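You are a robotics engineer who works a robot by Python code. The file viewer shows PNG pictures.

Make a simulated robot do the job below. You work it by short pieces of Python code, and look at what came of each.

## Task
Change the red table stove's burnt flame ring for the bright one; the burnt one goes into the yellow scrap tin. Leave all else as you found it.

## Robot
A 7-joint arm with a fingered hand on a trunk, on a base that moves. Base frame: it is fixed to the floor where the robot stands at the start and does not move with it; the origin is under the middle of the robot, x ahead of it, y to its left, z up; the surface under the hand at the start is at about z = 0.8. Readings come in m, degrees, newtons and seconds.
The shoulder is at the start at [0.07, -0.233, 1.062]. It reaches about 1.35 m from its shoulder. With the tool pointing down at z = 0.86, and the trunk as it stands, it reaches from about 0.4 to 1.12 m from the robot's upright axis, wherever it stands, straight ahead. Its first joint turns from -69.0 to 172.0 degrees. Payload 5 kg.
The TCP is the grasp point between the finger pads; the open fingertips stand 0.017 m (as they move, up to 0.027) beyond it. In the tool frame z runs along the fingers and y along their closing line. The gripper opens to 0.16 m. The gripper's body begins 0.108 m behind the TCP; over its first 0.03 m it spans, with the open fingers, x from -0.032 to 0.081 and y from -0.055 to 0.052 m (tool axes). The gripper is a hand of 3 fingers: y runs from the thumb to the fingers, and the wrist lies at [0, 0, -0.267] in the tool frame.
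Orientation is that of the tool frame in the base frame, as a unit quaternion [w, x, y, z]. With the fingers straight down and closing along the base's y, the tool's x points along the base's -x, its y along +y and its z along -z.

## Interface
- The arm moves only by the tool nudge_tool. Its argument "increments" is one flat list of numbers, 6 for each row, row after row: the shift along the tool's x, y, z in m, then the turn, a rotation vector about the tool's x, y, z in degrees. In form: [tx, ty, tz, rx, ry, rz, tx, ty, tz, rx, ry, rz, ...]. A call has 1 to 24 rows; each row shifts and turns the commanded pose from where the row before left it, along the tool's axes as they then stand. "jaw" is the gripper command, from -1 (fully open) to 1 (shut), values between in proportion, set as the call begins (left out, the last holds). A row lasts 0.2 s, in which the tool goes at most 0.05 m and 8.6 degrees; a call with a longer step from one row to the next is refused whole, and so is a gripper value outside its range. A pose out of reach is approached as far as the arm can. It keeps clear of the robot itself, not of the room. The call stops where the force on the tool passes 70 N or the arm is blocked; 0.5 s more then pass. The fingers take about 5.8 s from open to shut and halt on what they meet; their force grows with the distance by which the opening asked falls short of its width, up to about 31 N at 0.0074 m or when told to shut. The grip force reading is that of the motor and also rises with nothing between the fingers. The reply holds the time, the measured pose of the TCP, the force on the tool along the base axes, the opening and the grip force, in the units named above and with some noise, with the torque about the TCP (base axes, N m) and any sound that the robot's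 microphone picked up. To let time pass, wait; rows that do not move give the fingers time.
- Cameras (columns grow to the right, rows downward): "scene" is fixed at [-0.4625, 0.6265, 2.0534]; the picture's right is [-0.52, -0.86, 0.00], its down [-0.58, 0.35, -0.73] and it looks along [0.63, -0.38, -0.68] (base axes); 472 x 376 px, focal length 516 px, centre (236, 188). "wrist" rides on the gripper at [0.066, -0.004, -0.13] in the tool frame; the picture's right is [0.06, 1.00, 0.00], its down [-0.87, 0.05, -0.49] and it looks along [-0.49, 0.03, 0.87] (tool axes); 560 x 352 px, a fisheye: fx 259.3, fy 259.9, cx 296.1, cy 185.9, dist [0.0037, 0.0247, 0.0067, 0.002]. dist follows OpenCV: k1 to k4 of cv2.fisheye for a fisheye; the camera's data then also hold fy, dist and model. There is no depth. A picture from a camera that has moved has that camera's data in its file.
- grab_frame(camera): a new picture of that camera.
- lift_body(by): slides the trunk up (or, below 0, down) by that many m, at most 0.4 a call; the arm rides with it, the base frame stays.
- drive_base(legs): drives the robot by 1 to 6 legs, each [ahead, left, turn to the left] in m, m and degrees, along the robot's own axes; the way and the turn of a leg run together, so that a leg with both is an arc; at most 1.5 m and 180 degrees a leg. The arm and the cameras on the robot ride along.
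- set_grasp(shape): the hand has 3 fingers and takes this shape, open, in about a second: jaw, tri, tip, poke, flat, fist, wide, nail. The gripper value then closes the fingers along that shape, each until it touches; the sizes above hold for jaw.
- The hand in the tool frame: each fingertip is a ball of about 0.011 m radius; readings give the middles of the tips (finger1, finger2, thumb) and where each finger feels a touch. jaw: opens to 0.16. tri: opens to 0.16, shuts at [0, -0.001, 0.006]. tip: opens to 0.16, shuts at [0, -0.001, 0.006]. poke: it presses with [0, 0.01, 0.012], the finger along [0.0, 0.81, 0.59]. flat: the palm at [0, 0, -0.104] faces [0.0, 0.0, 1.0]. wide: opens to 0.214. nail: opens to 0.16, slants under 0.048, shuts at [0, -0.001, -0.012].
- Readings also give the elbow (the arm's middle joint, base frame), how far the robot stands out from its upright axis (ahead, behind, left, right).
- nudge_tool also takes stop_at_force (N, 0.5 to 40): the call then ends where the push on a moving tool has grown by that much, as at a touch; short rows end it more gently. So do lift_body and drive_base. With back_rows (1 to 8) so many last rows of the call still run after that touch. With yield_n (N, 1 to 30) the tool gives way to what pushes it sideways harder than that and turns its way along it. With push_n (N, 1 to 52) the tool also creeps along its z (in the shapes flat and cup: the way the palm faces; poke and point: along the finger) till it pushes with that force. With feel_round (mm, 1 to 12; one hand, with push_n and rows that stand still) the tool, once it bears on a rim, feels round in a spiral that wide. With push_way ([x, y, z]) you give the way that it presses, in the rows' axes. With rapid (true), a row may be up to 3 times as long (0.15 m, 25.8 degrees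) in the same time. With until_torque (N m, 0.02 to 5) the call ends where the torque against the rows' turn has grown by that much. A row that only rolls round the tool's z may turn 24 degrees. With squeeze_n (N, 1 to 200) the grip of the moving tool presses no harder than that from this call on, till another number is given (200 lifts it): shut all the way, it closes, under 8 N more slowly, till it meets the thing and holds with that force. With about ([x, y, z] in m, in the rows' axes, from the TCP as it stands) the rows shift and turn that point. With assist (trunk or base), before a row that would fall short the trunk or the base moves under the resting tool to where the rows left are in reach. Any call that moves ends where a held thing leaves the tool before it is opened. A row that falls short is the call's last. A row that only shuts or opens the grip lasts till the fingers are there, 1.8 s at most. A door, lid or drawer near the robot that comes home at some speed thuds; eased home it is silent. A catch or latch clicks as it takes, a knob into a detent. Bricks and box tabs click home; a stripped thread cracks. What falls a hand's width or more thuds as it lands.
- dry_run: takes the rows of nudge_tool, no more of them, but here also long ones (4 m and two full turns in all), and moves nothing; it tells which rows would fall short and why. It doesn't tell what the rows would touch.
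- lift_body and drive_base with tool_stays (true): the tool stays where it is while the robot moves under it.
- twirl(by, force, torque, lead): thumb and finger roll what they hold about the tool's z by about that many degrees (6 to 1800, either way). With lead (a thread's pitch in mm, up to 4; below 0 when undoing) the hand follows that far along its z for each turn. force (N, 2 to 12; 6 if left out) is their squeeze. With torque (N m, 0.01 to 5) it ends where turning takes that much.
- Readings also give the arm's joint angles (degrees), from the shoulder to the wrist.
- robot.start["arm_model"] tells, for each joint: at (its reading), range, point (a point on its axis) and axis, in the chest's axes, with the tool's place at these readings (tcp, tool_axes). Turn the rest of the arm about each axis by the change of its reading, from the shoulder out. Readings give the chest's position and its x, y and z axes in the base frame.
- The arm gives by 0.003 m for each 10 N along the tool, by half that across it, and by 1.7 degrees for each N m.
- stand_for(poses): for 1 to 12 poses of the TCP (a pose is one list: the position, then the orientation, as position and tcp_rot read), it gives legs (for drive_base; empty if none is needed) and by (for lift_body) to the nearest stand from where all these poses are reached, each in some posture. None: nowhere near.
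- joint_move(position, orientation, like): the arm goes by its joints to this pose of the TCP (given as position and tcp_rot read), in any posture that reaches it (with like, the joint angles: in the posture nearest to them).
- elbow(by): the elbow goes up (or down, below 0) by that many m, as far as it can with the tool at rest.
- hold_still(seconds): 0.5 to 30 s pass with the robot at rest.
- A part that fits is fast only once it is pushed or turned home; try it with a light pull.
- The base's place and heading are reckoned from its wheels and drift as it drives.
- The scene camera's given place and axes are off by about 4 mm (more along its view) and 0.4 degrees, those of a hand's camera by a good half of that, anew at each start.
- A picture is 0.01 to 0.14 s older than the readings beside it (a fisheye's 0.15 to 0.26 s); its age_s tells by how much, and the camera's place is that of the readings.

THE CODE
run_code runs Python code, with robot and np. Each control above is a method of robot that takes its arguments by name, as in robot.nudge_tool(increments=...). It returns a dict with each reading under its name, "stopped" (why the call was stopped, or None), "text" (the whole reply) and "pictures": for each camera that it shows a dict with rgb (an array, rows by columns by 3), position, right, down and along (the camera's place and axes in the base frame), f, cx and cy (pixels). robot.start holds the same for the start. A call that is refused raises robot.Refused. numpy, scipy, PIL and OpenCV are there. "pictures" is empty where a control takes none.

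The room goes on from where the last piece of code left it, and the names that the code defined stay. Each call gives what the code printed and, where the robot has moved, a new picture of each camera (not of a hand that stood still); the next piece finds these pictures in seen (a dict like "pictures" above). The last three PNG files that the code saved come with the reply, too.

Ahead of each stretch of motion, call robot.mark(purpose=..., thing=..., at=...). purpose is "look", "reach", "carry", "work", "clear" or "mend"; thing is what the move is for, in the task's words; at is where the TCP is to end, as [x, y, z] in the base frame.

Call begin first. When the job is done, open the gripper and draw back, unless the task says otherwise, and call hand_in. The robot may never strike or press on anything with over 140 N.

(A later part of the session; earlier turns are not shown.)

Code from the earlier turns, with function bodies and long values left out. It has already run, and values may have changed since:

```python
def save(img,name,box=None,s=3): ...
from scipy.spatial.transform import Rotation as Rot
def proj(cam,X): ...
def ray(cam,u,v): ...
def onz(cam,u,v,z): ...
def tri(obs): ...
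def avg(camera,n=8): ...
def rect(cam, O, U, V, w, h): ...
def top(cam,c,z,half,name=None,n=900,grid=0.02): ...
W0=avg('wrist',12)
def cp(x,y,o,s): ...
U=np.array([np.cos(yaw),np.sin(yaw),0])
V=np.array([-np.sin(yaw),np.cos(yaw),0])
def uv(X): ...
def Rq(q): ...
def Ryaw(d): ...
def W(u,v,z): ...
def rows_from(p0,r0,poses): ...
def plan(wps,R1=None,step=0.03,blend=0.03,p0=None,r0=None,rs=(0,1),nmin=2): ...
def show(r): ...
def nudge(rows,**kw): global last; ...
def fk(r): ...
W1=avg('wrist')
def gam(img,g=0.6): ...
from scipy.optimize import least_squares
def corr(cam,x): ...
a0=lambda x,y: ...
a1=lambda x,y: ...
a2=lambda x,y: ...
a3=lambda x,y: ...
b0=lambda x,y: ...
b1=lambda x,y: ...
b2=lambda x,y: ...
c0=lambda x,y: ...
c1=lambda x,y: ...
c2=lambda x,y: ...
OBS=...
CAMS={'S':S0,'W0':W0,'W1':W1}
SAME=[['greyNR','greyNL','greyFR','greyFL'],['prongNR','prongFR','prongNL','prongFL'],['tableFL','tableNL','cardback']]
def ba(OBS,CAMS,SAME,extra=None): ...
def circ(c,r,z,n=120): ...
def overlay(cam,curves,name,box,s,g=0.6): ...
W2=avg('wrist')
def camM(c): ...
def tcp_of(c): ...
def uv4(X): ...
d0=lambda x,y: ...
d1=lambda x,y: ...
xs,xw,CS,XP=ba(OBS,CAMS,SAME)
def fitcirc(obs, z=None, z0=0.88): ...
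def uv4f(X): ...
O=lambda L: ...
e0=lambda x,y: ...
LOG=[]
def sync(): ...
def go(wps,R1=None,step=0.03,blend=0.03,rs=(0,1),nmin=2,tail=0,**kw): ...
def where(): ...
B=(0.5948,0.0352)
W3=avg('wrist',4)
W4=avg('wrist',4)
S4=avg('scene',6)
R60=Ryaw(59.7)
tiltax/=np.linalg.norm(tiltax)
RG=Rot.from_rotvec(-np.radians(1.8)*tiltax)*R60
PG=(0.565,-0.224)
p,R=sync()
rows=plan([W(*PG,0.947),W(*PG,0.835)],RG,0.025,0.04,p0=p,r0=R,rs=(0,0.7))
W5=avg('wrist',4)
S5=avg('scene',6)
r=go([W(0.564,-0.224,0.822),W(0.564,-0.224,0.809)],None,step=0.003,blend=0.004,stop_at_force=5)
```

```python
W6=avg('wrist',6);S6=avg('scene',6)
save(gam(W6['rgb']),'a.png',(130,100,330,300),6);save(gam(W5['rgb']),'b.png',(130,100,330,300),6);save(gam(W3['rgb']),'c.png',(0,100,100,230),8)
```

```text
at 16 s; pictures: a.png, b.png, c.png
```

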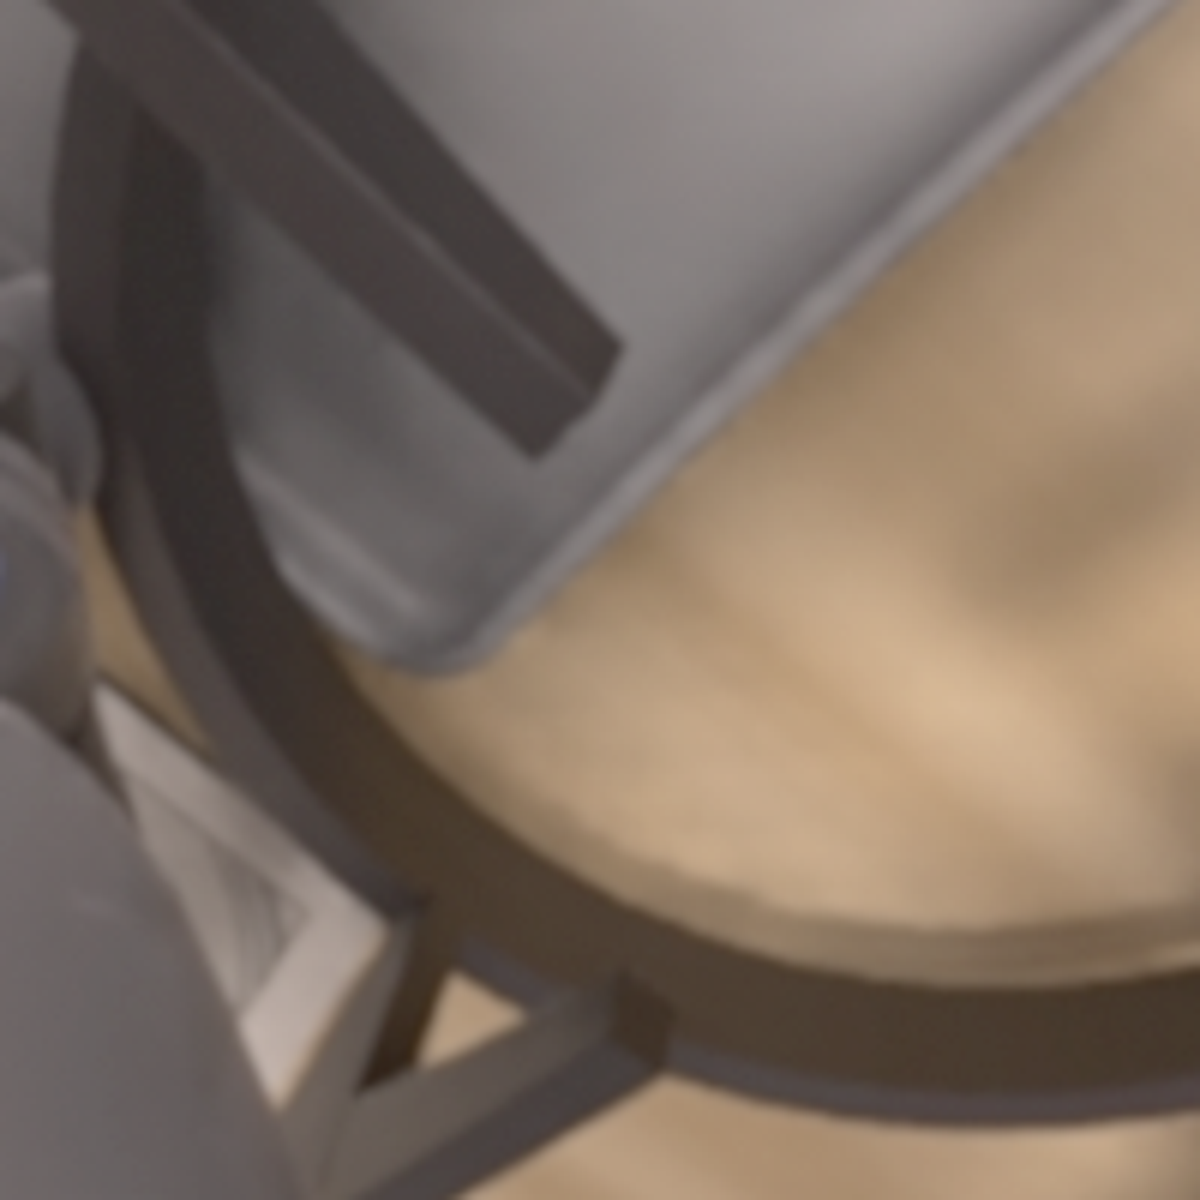

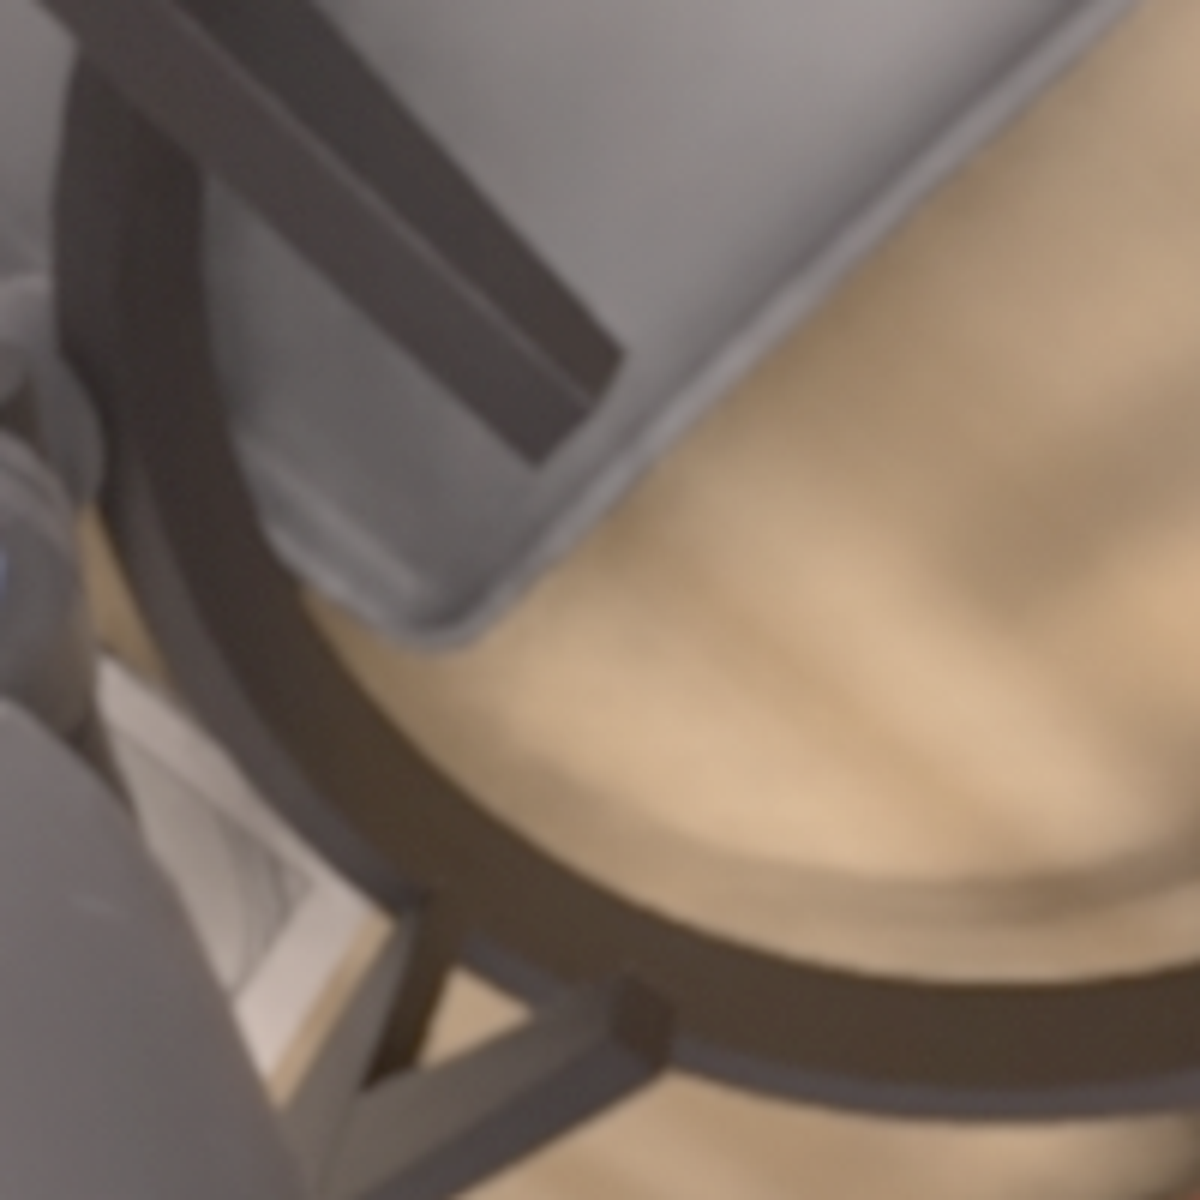

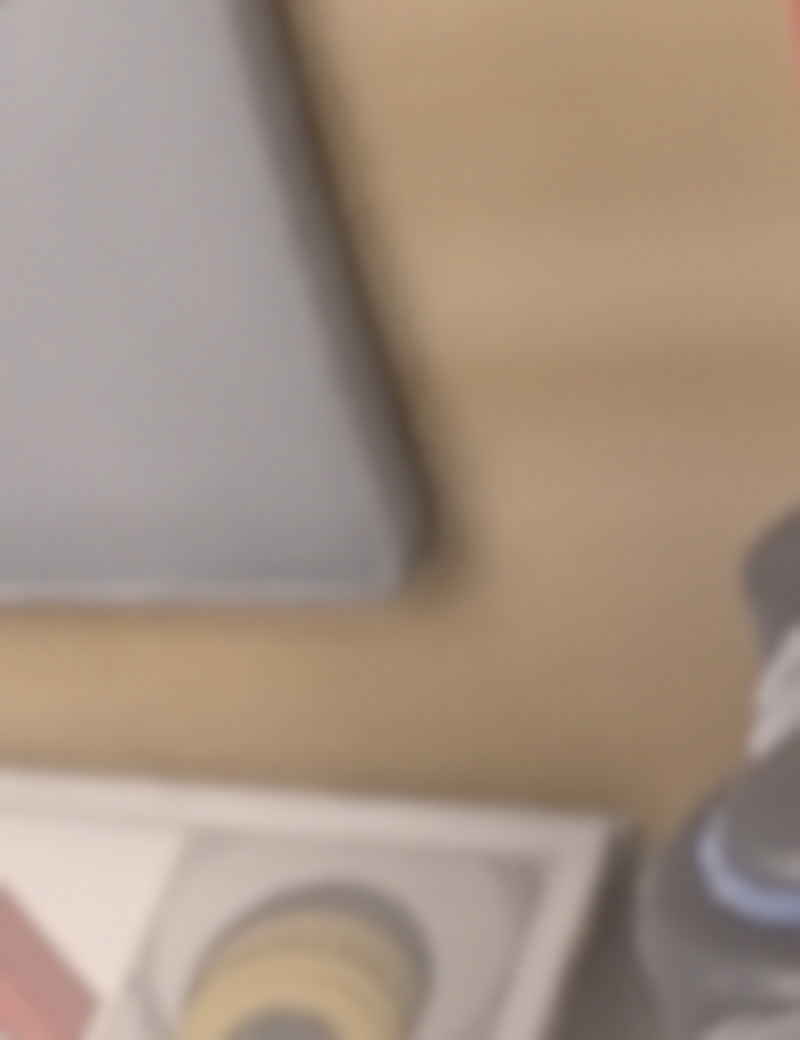

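```python
X,e=tri([(corr(W6,xw),*cp(440,678,(130,100),6)),(corr(W5,xw),*cp(437,655,(130,100),6)),(corr(W3,xw),*cp(398,598,(0,100),8))]);print(uv4(X),e)
for z in (0.796,0.798,0.80,0.802,0.804): print(z,(proj(corr(W3,xw),[X[0],X[1],z])[0]-[0,100]+.5)*8-.5)
```

```text
[ 0.6399 -0.2416  0.8123] [array([-0.6,  0.3]), array([-0.5,  0.7]), array([ 0.2, -0.9])]
0.796 [475.03178646 539.72070794]
0.798 [466.01581323 545.7573848 ]
0.8 [456.93287338 551.85318504]
0.802 [447.78233193 558.00877797]
0.804 [438.56354384 564.22484125]
at 16 s; pictures: none, as the robot has not moved
```

```python
RG=Rot.from_rotvec(-np.radians(4.2)*tiltax)*R60
r=go([W(0.565,-0.224,0.8155)],RG,step=0.0025,tail=2)
```

```text
{'stopped': None, 'clock': 17.5, 'position': [0.6044, -0.0725, 0.8215], 'tcp_rot': [-0.011, -0.497, 0.867, -0.035], 'wrist_force': [1.5, -1.0, 7.8], 'mean force': [0.92, -0.35, 7.3], 'moment': [-0.33, -0.51, -0.13], 'opening': 0.1841, 'grip_force': 25.6, 'shape': 'wide', 'fingertips': [[0.0146, 0.0977, 0.001], [-0.0156, 0.0976, 0.0014], [0.0007, -0.1018, -0.0016]], 'touch': [[0.014, 0.0876, -0.0089], [-0.0139, 0.0872, -0.0091], [0.0004, -0.0915, -0.01]], 'joint angles': [130.3, 21.4, -124.4, 124.8, -59.5, 20.6, 37.2], 'elbow': [0.4906, -0.4073, 1.3909], "joints allow a turn about the tool's z of": [130.0, -210.0], 'chest position': [0.0041, -0.0035, 1.0625]}
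  at uv [ 0.5664 -0.2235  0.8206] rot [-4.29  0.69 45.08]
at 18 s; pictures: scene, wrist
```

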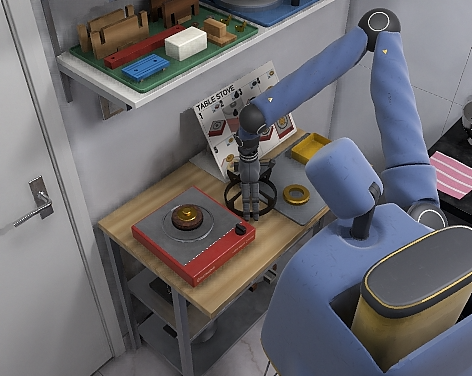

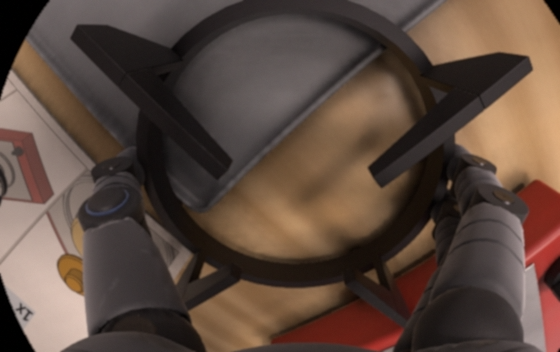

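```python
G_park,G_parkR=sync()
robot.mark(purpose='clear',thing="the stove's pan support",at=list(W(0.567,-0.216,0.905)))
nudge([0,0,-.0015,0,0,0]+[0.]*12,jaw=-1)
W7=avg('wrist',4)
go([W(0.567,-0.2195,0.87),W(0.569,-0.205,0.915)],R60,step=0.025)
W8=avg('wrist',4);S8=avg('scene',6)
save(gam(W7['rgb']),'a.png',None,2.5);save(gam(W8['rgb']),'b.png',None,2.5);save(gam(S8['rgb'],0.7),'c.png',(150,110,330,260),6)
```

```text
{'stopped': None, 'clock': 18.6, 'position': [0.6047, -0.0726, 0.8171], 'tcp_rot': [-0.015, -0.497, 0.867, -0.03], 'wrist_force': [0.8, -0.4, 0.1], 'mean force': [-0.44, 0.24, 0.93], 'moment': [0.02, 0.02, -0.01], 'opening': 0.2131, 'grip_force': 0.0, 'shape': 'wide', 'fingertips': [[0.016, 0.1169, -0.0102], [-0.0146, 0.1173, -0.0119], [0.0, -0.1172, -0.0148]], 'joint angles': [129.9, 21.6, -124.5, 124.5, -59.3, 20.9, 36.7], 'elbow': [0.4925, -0.4089, 1.3862], "joints allow a turn about the tool's z of": [130.0, -210.0], 'chest position': [0.0045, -0.0036, 1.0624]}
{'stopped': None, 'clock': 20.0, 'position': [0.6015, -0.0531, 0.9152], 'tcp_rot': [-0.001, -0.499, 0.867, 0.0], 'wrist_force': [0.1, -0.3, 0.3], 'moment': [-0.02, -0.01, -0.02], 'opening': 0.2131, 'grip_force': 0.1, 'shape': 'wide', 'fingertips': [[0.0153, 0.1184, -0.0119], [-0.0146, 0.1173, -0.0119], [0.0, -0.1195, -0.0154]], 'joint angles': [136.4, 24.1, -120.0, 122.6, -60.1, 30.6, 35.5], 'elbow': [0.445, -0.4312, 1.4303], "joints allow a turn about the tool's z of": [140.0, -210.0], 'chest position': [0.0039, -0.0033, 1.0599]}
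  at uv [ 0.5691 -0.2038  0.9155] rot [ 0.07  0.06 45.24]
at 20 s; pictures: scene, wrist, a.png, b.png, c.png
```

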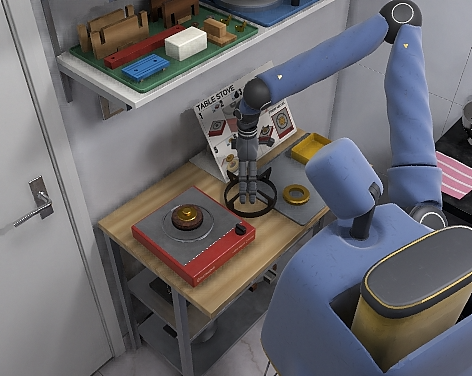

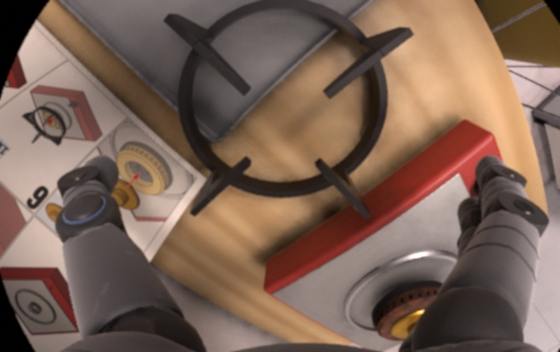

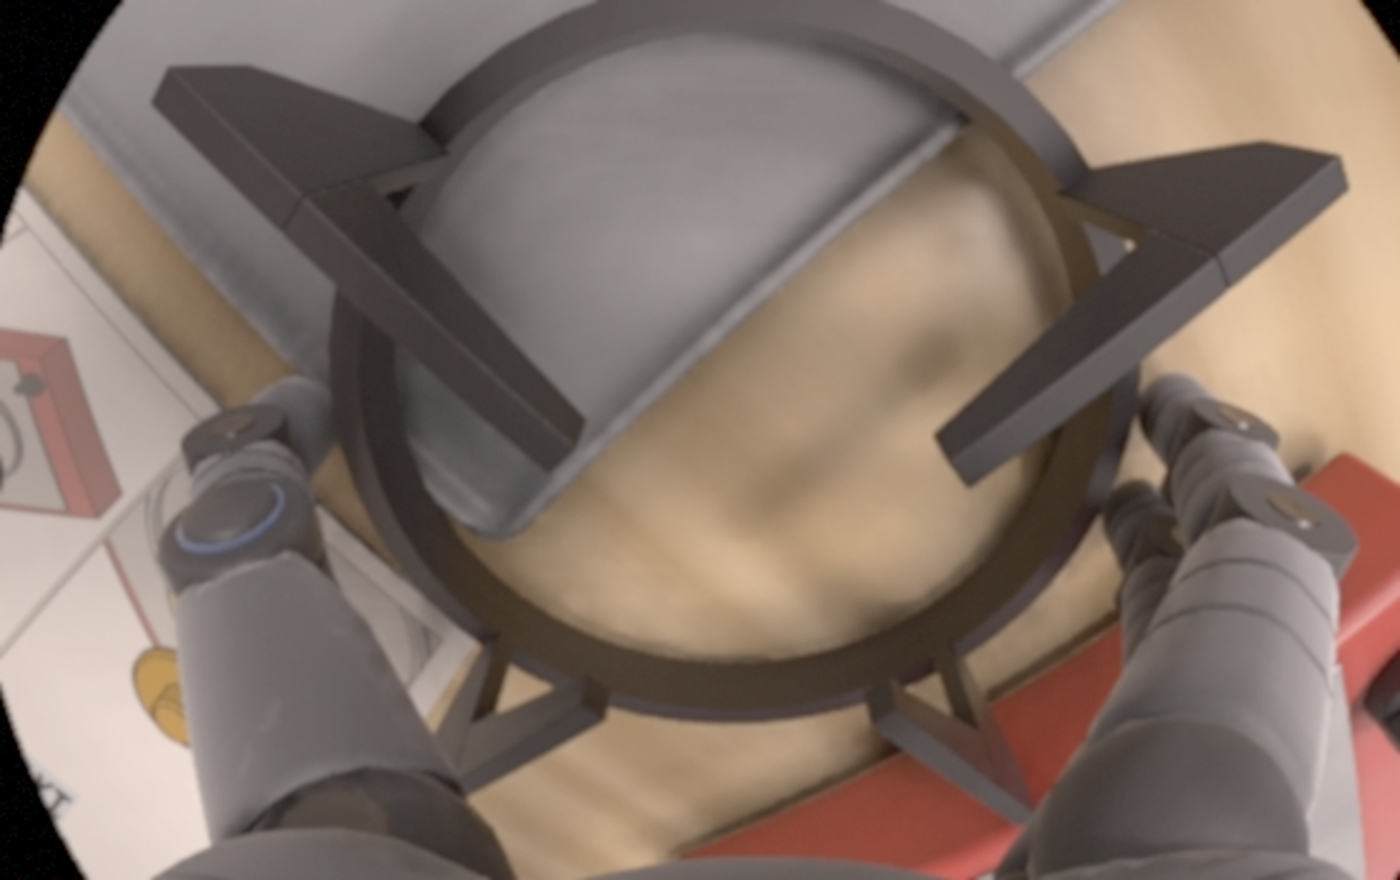

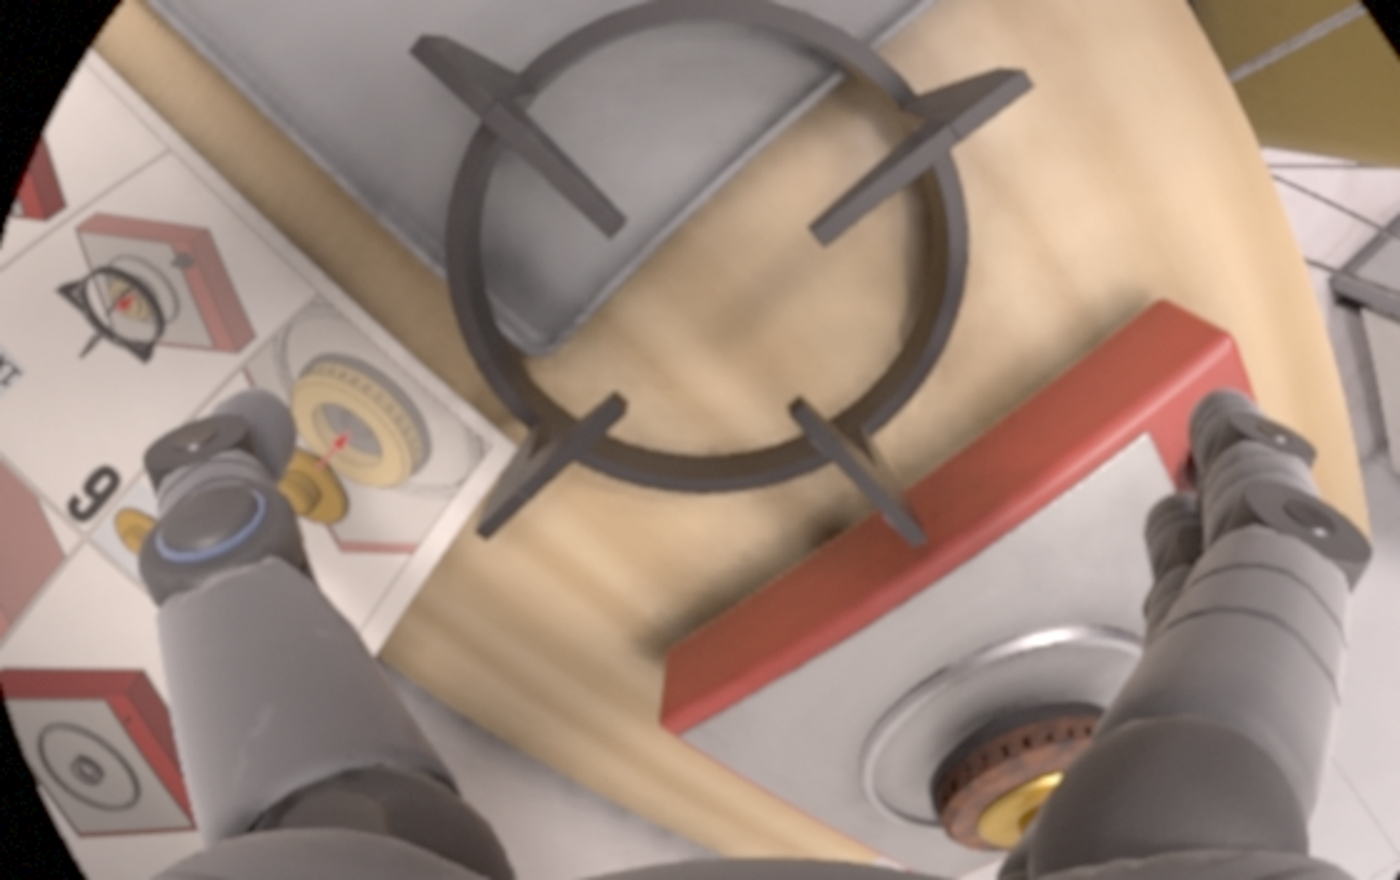

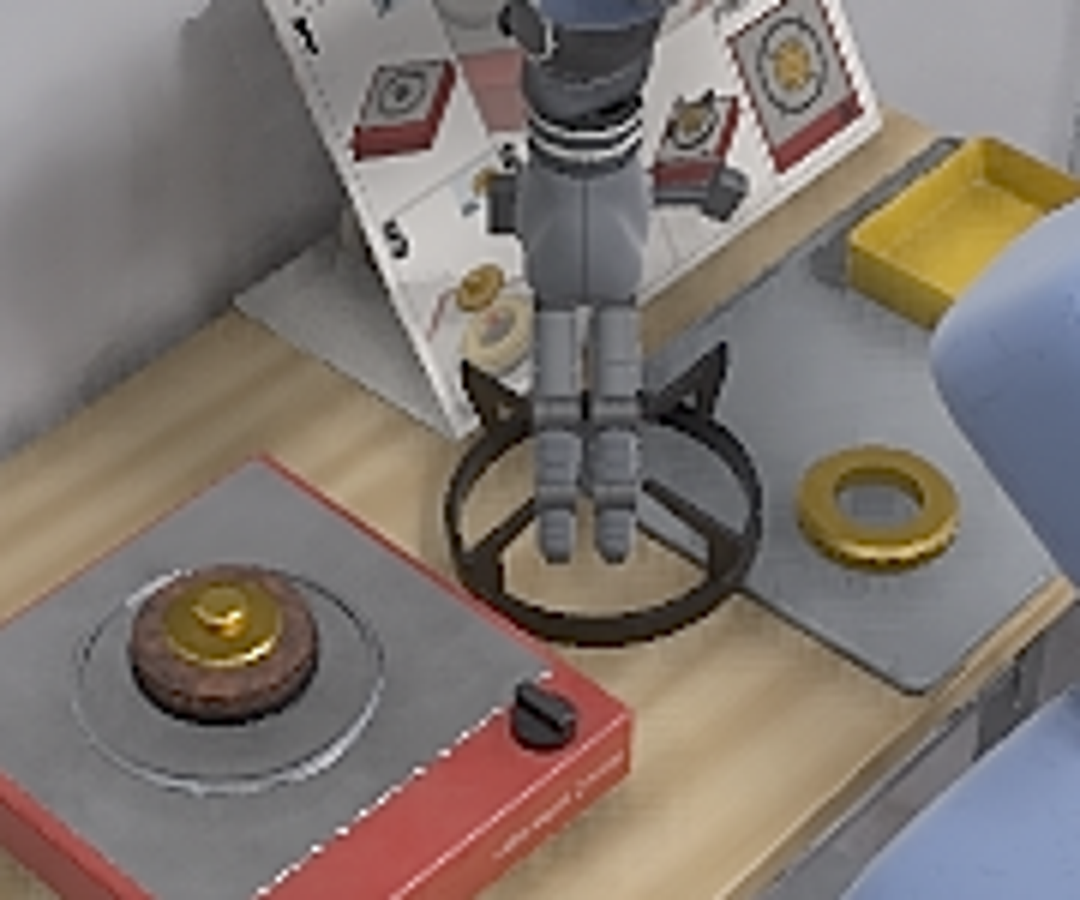

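```python
from scipy.ndimage import map_coordinates,gaussian_filter1d
def edges(cam,c,r,z,angs,w=3,minc=3):
    out=[];img=cam['rgb'].astype(float)
    for a in np.radians(angs):
        p0=proj(cam,W(c[0]+r*np.cos(a),c[1]+r*np.sin(a),z))[0];p1=proj(cam,W(c[0]+(r+.001)*np.cos(a),c[1]+(r+.001)*np.sin(a),z))[0]
        n=(p1-p0)/np.linalg.norm(p1-p0);t=np.arange(-w-1,w+1.01,.25);P=p0+t[:,None]*n
        pr=np.stack([map_coordinates(img[...,k],[P[:,1],P[:,0]],order=1) for k in range(3)],1)
        g=np.linalg.norm(gaussian_filter1d(pr,2.5,axis=0,order=1,mode='nearest'),axis=1)*4;g[:4]=0;g[-4:]=0
        i=g.argmax()
        if g[i]>minc and 4<i<len(t)-5: out.append((cam,*P[i]))
    return out
def fitc(obs,z=None,z0=0.88,r=None):
    D=[(c['position'],ray(c,u,v)) for c,u,v in obs];Pp=np.array([d[0] for d in D]);Dd=np.array([d[1] for d in D])
    def pts(zz): X=Pp+Dd*((zz-Pp[:,2])/Dd[:,2])[:,None];return np.stack([X@U,X@V],1)
    def res(x): return np.linalg.norm(pts(x[3] if z is None else z)-x[:2],axis=1)-(x[2] if r is None else r)
    zz=z0 if z is None else z;P=pts(zz);m=P.mean(0)
    s=least_squares(res,[m[0],m[1],np.linalg.norm(P-m,axis=1).mean() if r is None else r,zz],x_scale=0.01,loss='soft_l1',f_scale=0.0003);return s.x.round(4),round(float(np.median(abs(s.fun))),5),len(obs)
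C={k:corr(v,xw) for k,v in dict(W0=W0,W1=W1,W2=W2,W3=W3,W4=W4,W8=W8).items()};SC=corr(S8,xs)
A=np.arange(0,360,6)
ob=[]
for k in('W1','W2','W3','W4'):
    e=edges(C[k],B,0.031,0.900,A,5);print(k,fitc(e,z=0.90));ob+=e
print('cap',fitc(ob,z0=0.9))
ob=[]
for k in('W2','W3','W4'):
    e=edges(C[k],B,0.048,0.892,np.arange(-100,100,6),5);print(k,fitc(e,z=0.892));ob+=e
print('ring',fitc(ob,z0=0.89))
cv=[circ(B,0.048,0.878),circ(B,0.048,0.892),circ(B,0.031,0.900),circ(B,0.012,0.9005),circ(B,0.012,0.9156),circ(B,0.084,0.862)]
overlay(C['W8'],cv,'a.png',(330,230,470,352),8);overlay(C['W3'],cv,'b.png',(185,70,410,280),5);overlay(SC,cv,'c.png',(160,192,216,245),20)
```

```text
W1 (array([0.5947, 0.0347, 0.0312, 0.9   ]), 0.0003, 60)
W2 (array([0.5961, 0.0352, 0.0314, 0.9   ]), 0.00014, 60)
W3 (array([0.5964, 0.036 , 0.0318, 0.9   ]), 0.00017, 60)
W4 (array([0.5967, 0.035 , 0.0315, 0.9   ]), 0.00017, 53)
cap (array([0.5966, 0.0353, 0.0317, 0.8992]), 0.00044, 233)
W2 (array([0.5975, 0.0351, 0.0483, 0.892 ]), 0.00018, 32)
W3 (array([0.5977, 0.036 , 0.0491, 0.892 ]), 0.00024, 26)
W4 (array([0.598 , 0.035 , 0.0486, 0.892 ]), 0.0001, 34)
ring (array([0.5981, 0.0352, 0.0487, 0.8915]), 0.00027, 92)
at 20 s; pictures: a.png, b.png, c.png
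```

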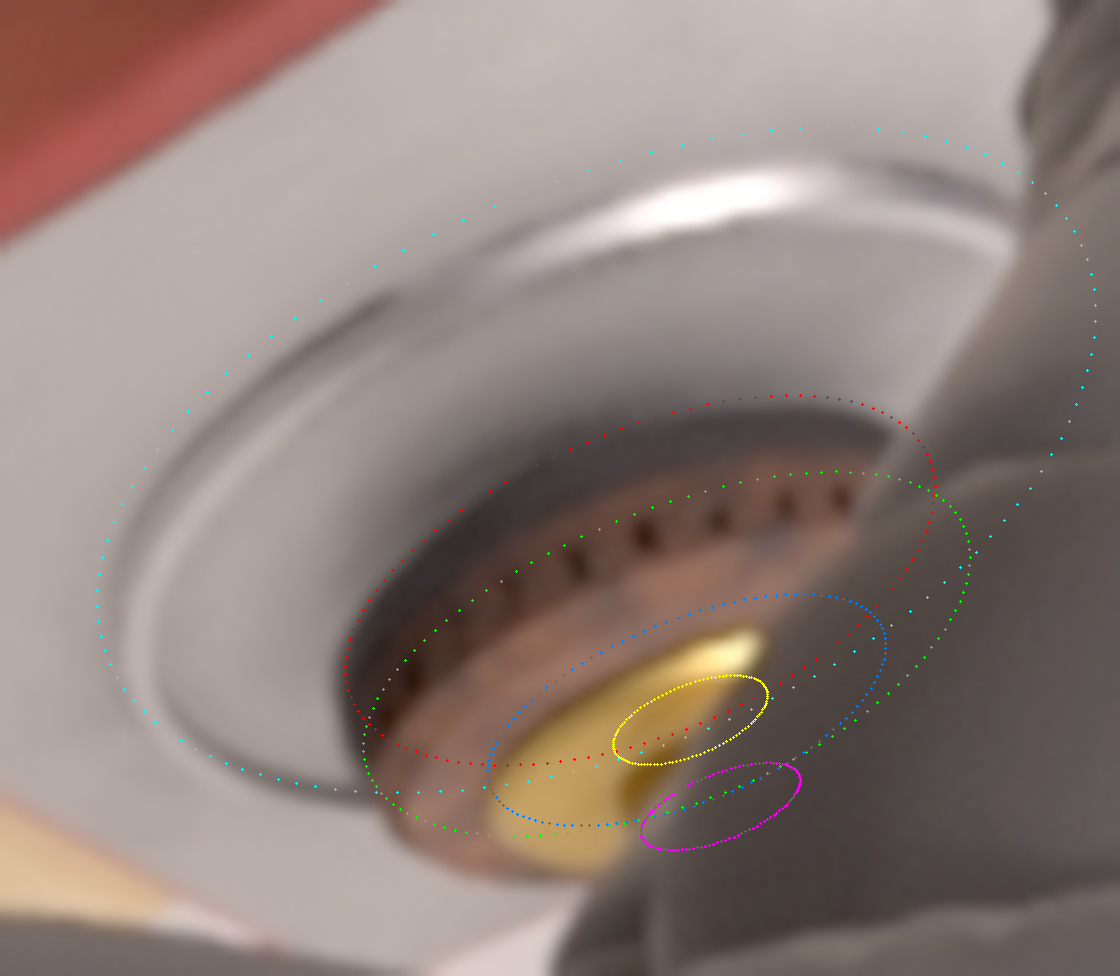

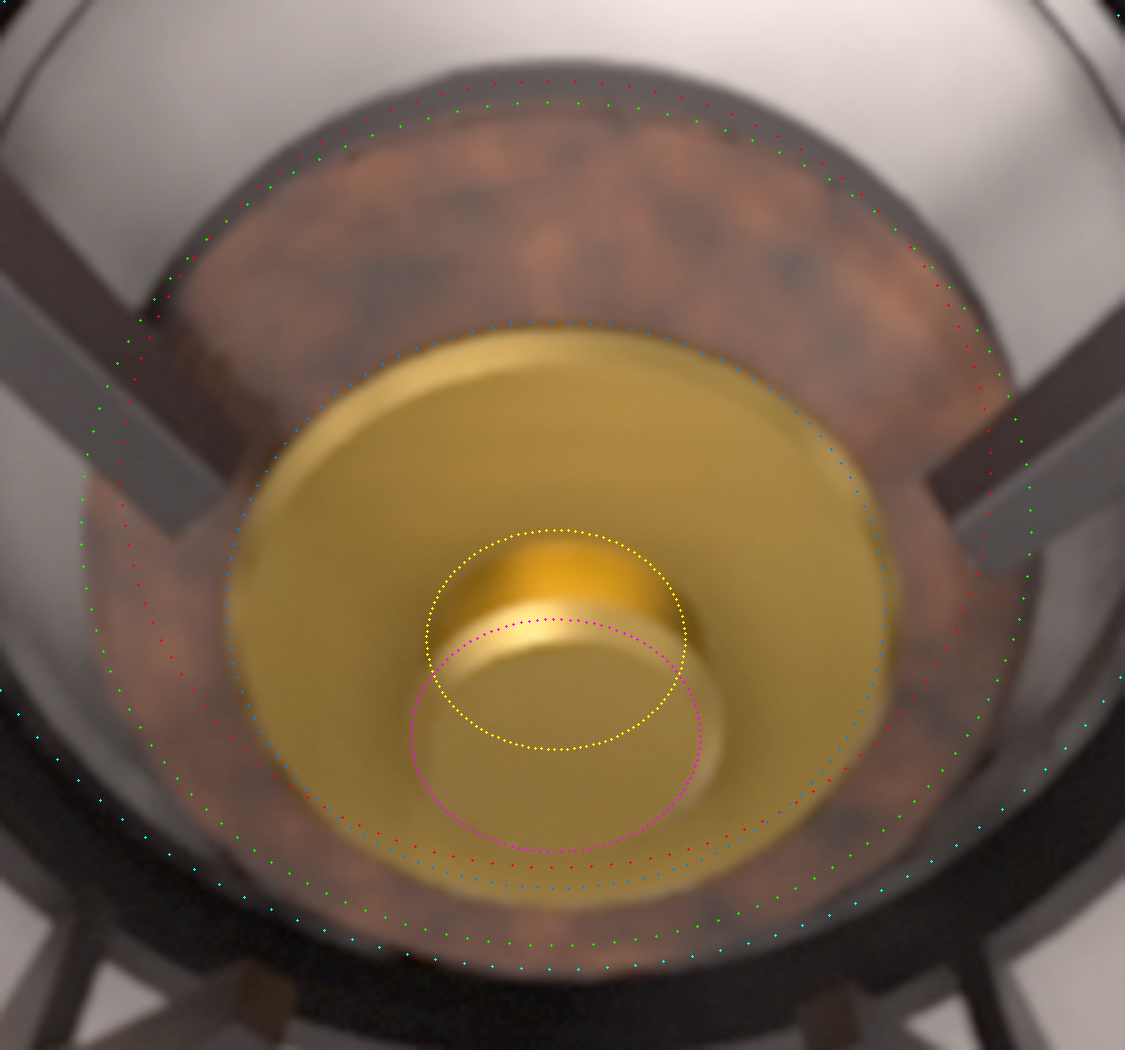

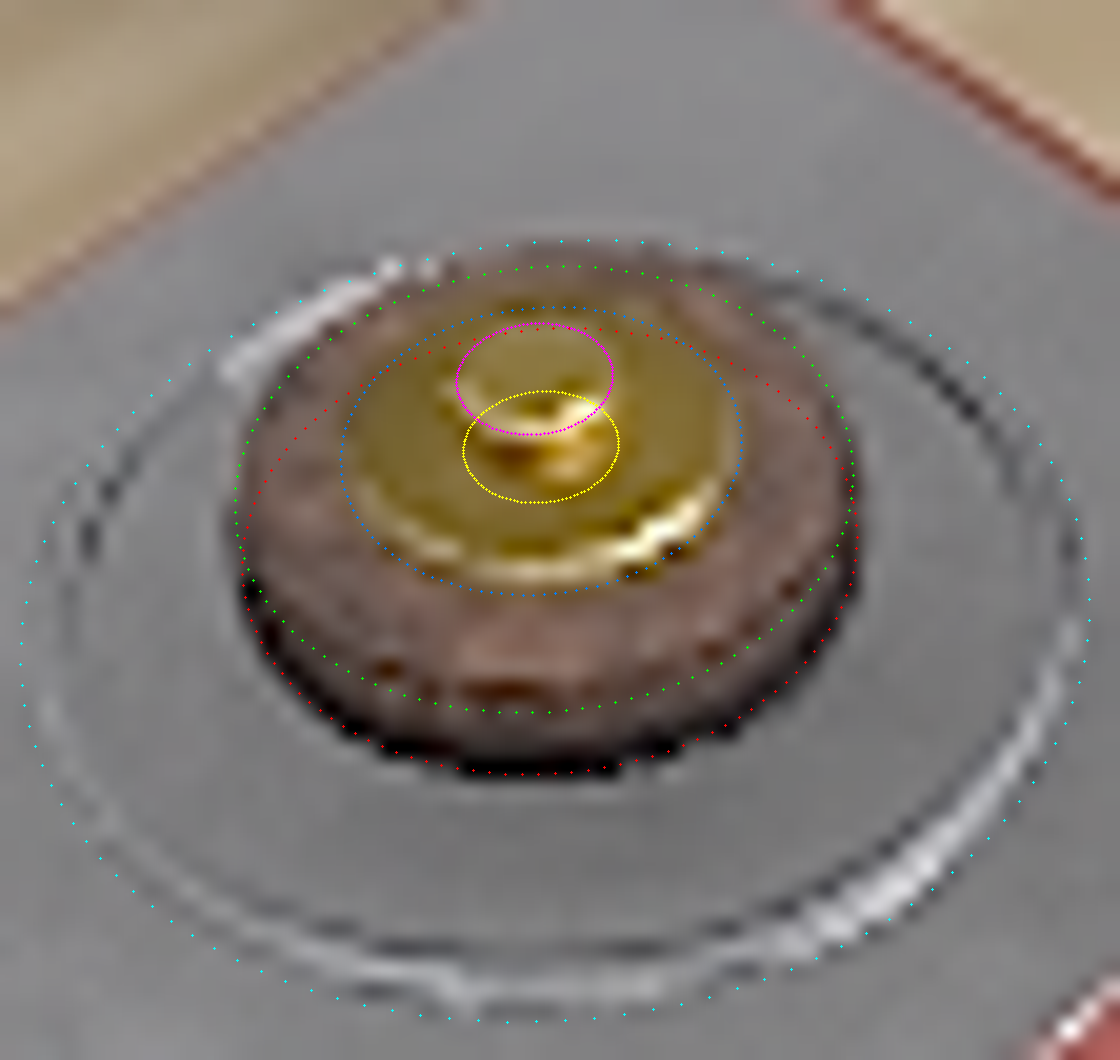

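```python
f=lambda k,x,y:(k,)+cp(x,y,(0,0),2.5)
OBS['greyNR']+=[f('W8',1146,433),f('W5',1338,847)];OBS['greyFR'].append(f('W8',678,735));OBS['card']+=[f('W8',512,441),f('W3',193,507)]
OBS['greyNL']+=[f('W4',1131,28)];OBS['capknob']+=[f('W4',743,378),('W3',)+cp(570,748,(185,70),5)]
OBS['prongNR'].append(f('W3',198,75));OBS['prongNL'].append(f('W3',1327,154));OBS['prongNRin'].append(f('W3',563,432));OBS['prongNLin'].append(f('W3',951,450))
OBS['matFL']+=[f('W8',540,362),f('W4',224,373),f('W5',508,528)]
CAMS.update(W3=W3,W4=W4,W5=W5,W8=W8)
xs2,xw2,CS,XP=ba(OBS,CAMS,SAME)
print(uv4(np.mean([XP[k] for k in SAME[1]],0)))
print(np.mean([R.inv().apply(c-np.array(p)) for p,c,R in LOG],0))
```

```text
scene [-0.0007  0.001  -0.001 ] [-0.5  -0.04 -0.12] wrist [0.0003 0.0012 0.0004] [0.02 0.01 0.07]
capknob [0.593  0.0369 0.9172] [[0.1, 0.2], [0.3, -0.4], [-0.1, 0.8], [0.2, 0.1], [-0.1, -0.0], [-0.1, -0.2]]
greyNR [ 0.474  -0.0881  0.8654] [[0.6, -0.9], [0.4, 0.4], [0.0, -0.2], [0.5, 0.4], [-0.7, -80.1]]
greyNL [0.4728 0.1601 0.864 ] [[-0.1, -0.0], [-0.3, -0.2], [-0.5, 0.3], [0.6, 0.0], [-0.1, -0.1]]
greyFR [ 0.7059 -0.0869  0.8634] [[0.7, -0.2], [0.0, 0.0], [0.1, -0.0], [-0.1, 0.9], [0.3, -0.2]]
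greyFL [0.703  0.1618 0.8643] [[0.1, 0.6], [0.0, 0.1], [-0.1, 0.0]]
prongNR [ 0.5182 -0.0395  0.9282] [[-0.1, 0.2], [-0.1, -0.1], [0.4, -0.1], [-0.3, 0.1]]
prongFR [ 0.6694 -0.0373  0.9273] [[-0.1, 0.6], [-0.1, 0.1], [0.6, -0.6], [-0.4, 0.6]]
prongNL [0.5168 0.1125 0.9282] [[-0.2, -1.2], [-0.1, -0.1], [-0.1, 0.1], [0.1, 0.1]]
prongFL [0.6684 0.1133 0.9284] [[-0.0, 0.2], [0.0, 0.3], [-0.1, -0.2]]
prongNRin [0.5676 0.0112 0.9284] [[0.1, 0.4], [0.1, 0.3], [-0.3, 0.2], [0.2, -0.4]]
prongNLin [0.5673 0.0623 0.9283] [[-0.1, -0.0], [0.3, 0.5], [0.0, -0.8], [-0.1, 0.3]]
ring [ 0.4602 -0.3437  0.8219] [[0.4, 0.2], [0.2, 0.3], [-0.1, -0.1]]
matFL [ 0.6398 -0.24    0.8094] [[-0.2, -1.0], [0.0, 0.5], [0.1, -0.5], [-0.1, -1.2], [0.4, -0.5], [-0.1, 0.5]]
card [ 0.6827 -0.2232  0.8011] [[0.2, 0.6], [-0.7, -0.1], [0.1, 0.1], [-0.0, 0.3], [-0.0, -0.1]]
cardback [ 0.8717 -0.2131  0.8026] [[-0.2, 0.3], [-0.4, 0.1], [0.2, -0.1]]
tinFL [ 0.6102 -0.4925  0.8451] [[-0.0, -0.0], [0.0, -0.0]]
tableFL [0.8507 0.2097 0.8026] [[-0.5, -0.4], [-0.1, -0.6]]
tableNL [0.333  0.1876 0.8022] [[-0.3, -0.7], [0.1, -0.3]]
cardR [ 0.6931 -0.6299  0.8116] [[-0.1, -0.2], [0.0, -0.1]]
[0.5932 0.0372 0.928 ]
[ 0.06616866 -0.00369547 -0.12999449]
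at 20 s; pictures: none, as the robot has not moved
```

```python
OBS['greyNR'].pop()
xs,xw,CS,XP=ba(OBS,CAMS,SAME,extra=lambda cs,X:[(X['greyNR'][2]-0.862)/0.0005])
C={k:corr(v,xw) for k,v in dict(W0=W0,W1=W1,W2=W2,W3=W3,W4=W4,W8=W8).items()};SC=corr(S8,xs)
B=tuple(uv4f(XP['capknob'])[:2])
ob=[]
for k in('W1','W2','W3','W4'):
    e=edges(CS[k],B,0.031,0.900,A,5);print(k,fitc(e,z=0.90));ob+=e
print('cap',fitc(ob,z0=0.9))
cv=[circ(B,0.048,0.881),circ(B,0.048,0.894),circ(B,0.0315,0.898),circ(B,0.0125,0.902),circ(B,0.0125,0.914),circ(B,0.081,0.862)]
overlay(CS['W8'],cv,'a.png',(330,230,470,352),8);overlay(CS['W3'],cv,'b.png',(185,70,410,280),5);overlay(CS['W0'],cv,'c.png',(380,125,450,200),14)
```

```text
scene [-0.0003  0.0015 -0.0042] [-0.51 -0.07 -0.16] wrist [0.0006 0.0008 0.0014] [-0.03  0.05  0.03]
capknob [0.5936 0.0375 0.9155] [[0.1, 0.2], [0.3, -0.3], [-0.2, 0.8], [0.2, 0.2], [-0.0, -0.1], [-0.1, -0.2]]
greyNR [ 0.4744 -0.088   0.862 ] [[0.6, -0.6], [0.1, 0.3], [0.3, -0.2], [-0.2, -0.1]]
greyNL [0.4728 0.1611 0.8618] [[-0.1, 0.1], [-0.2, -0.3], [-0.5, 0.2], [0.4, 0.1], [-0.1, -0.1]]
greyFR [ 0.707  -0.0866  0.8615] [[0.8, -0.2], [-0.1, 0.0], [0.0, -0.1], [0.0, 0.8], [0.3, -0.1]]
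greyFL [0.7043 0.1632 0.8621] [[-0.0, 0.6], [0.0, 0.1], [-0.1, -0.1]]
prongNR [ 0.5185 -0.0391  0.9268] [[-0.1, 0.2], [-0.1, -0.1], [0.3, -0.2], [-0.2, 0.2]]
prongFR [ 0.67   -0.0368  0.9259] [[-0.1, 0.6], [-0.1, 0.1], [0.6, -0.6], [-0.4, 0.6]]
prongNL [0.5169 0.113  0.9269] [[-0.1, -1.2], [-0.1, -0.1], [-0.0, 0.0], [0.1, 0.1]]
prongFL [0.6691 0.1142 0.927 ] [[0.0, 0.1], [0.1, 0.4], [-0.1, -0.2]]
prongNRin [0.568  0.0117 0.927 ] [[0.1, 0.4], [0.1, 0.3], [-0.4, 0.2], [0.2, -0.4]]
prongNLin [0.5677 0.063  0.9267] [[-0.0, -0.0], [0.3, 0.5], [0.0, -0.8], [-0.1, 0.3]]
ring [ 0.4608 -0.344   0.8201] [[0.4, 0.2], [0.2, 0.2], [-0.1, -0.1]]
matFL [ 0.6405 -0.2394  0.8091] [[-0.3, -1.2], [0.2, 0.7], [-0.0, -0.2], [0.3, -0.2], [0.2, -0.3], [-0.3, 0.1]]
card [ 0.6838 -0.2233  0.7992] [[0.2, 0.5], [-0.8, -0.1], [0.1, 0.1], [-0.0, 0.3], [0.0, -0.1]]
cardback [ 0.8735 -0.2129  0.8006] [[-0.2, 0.2], [-0.5, 0.1], [0.2, -0.1]]
tinFL [ 0.6112 -0.4931  0.8434] [[-0.0, -0.0], [0.0, -0.0]]
tableFL [0.8519 0.2111 0.8006] [[-0.5, -0.5], [-0.1, -0.7]]
tableNL [0.3329 0.1882 0.8002] [[-0.2, -0.8], [0.1, -0.3]]
cardR [ 0.6945 -0.6307  0.8099] [[-0.1, -0.2], [0.0, -0.1]]
W1 (array([0.5941, 0.0378, 0.0311, 0.9   ]), 0.0003, 60)
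W2 (array([0.5949, 0.0375, 0.0314, 0.9   ]), 0.00016, 60)
W3 (array([0.5948, 0.0371, 0.0314, 0.9   ]), 0.00018, 60)
W4 (array([0.5944, 0.0369, 0.0311, 0.9   ]), 0.00027, 60)
cap (array([0.5933, 0.0372, 0.0307, 0.9024]), 0.00028, 240)
at 20 s; pictures: a.png, b.png, c.png
```

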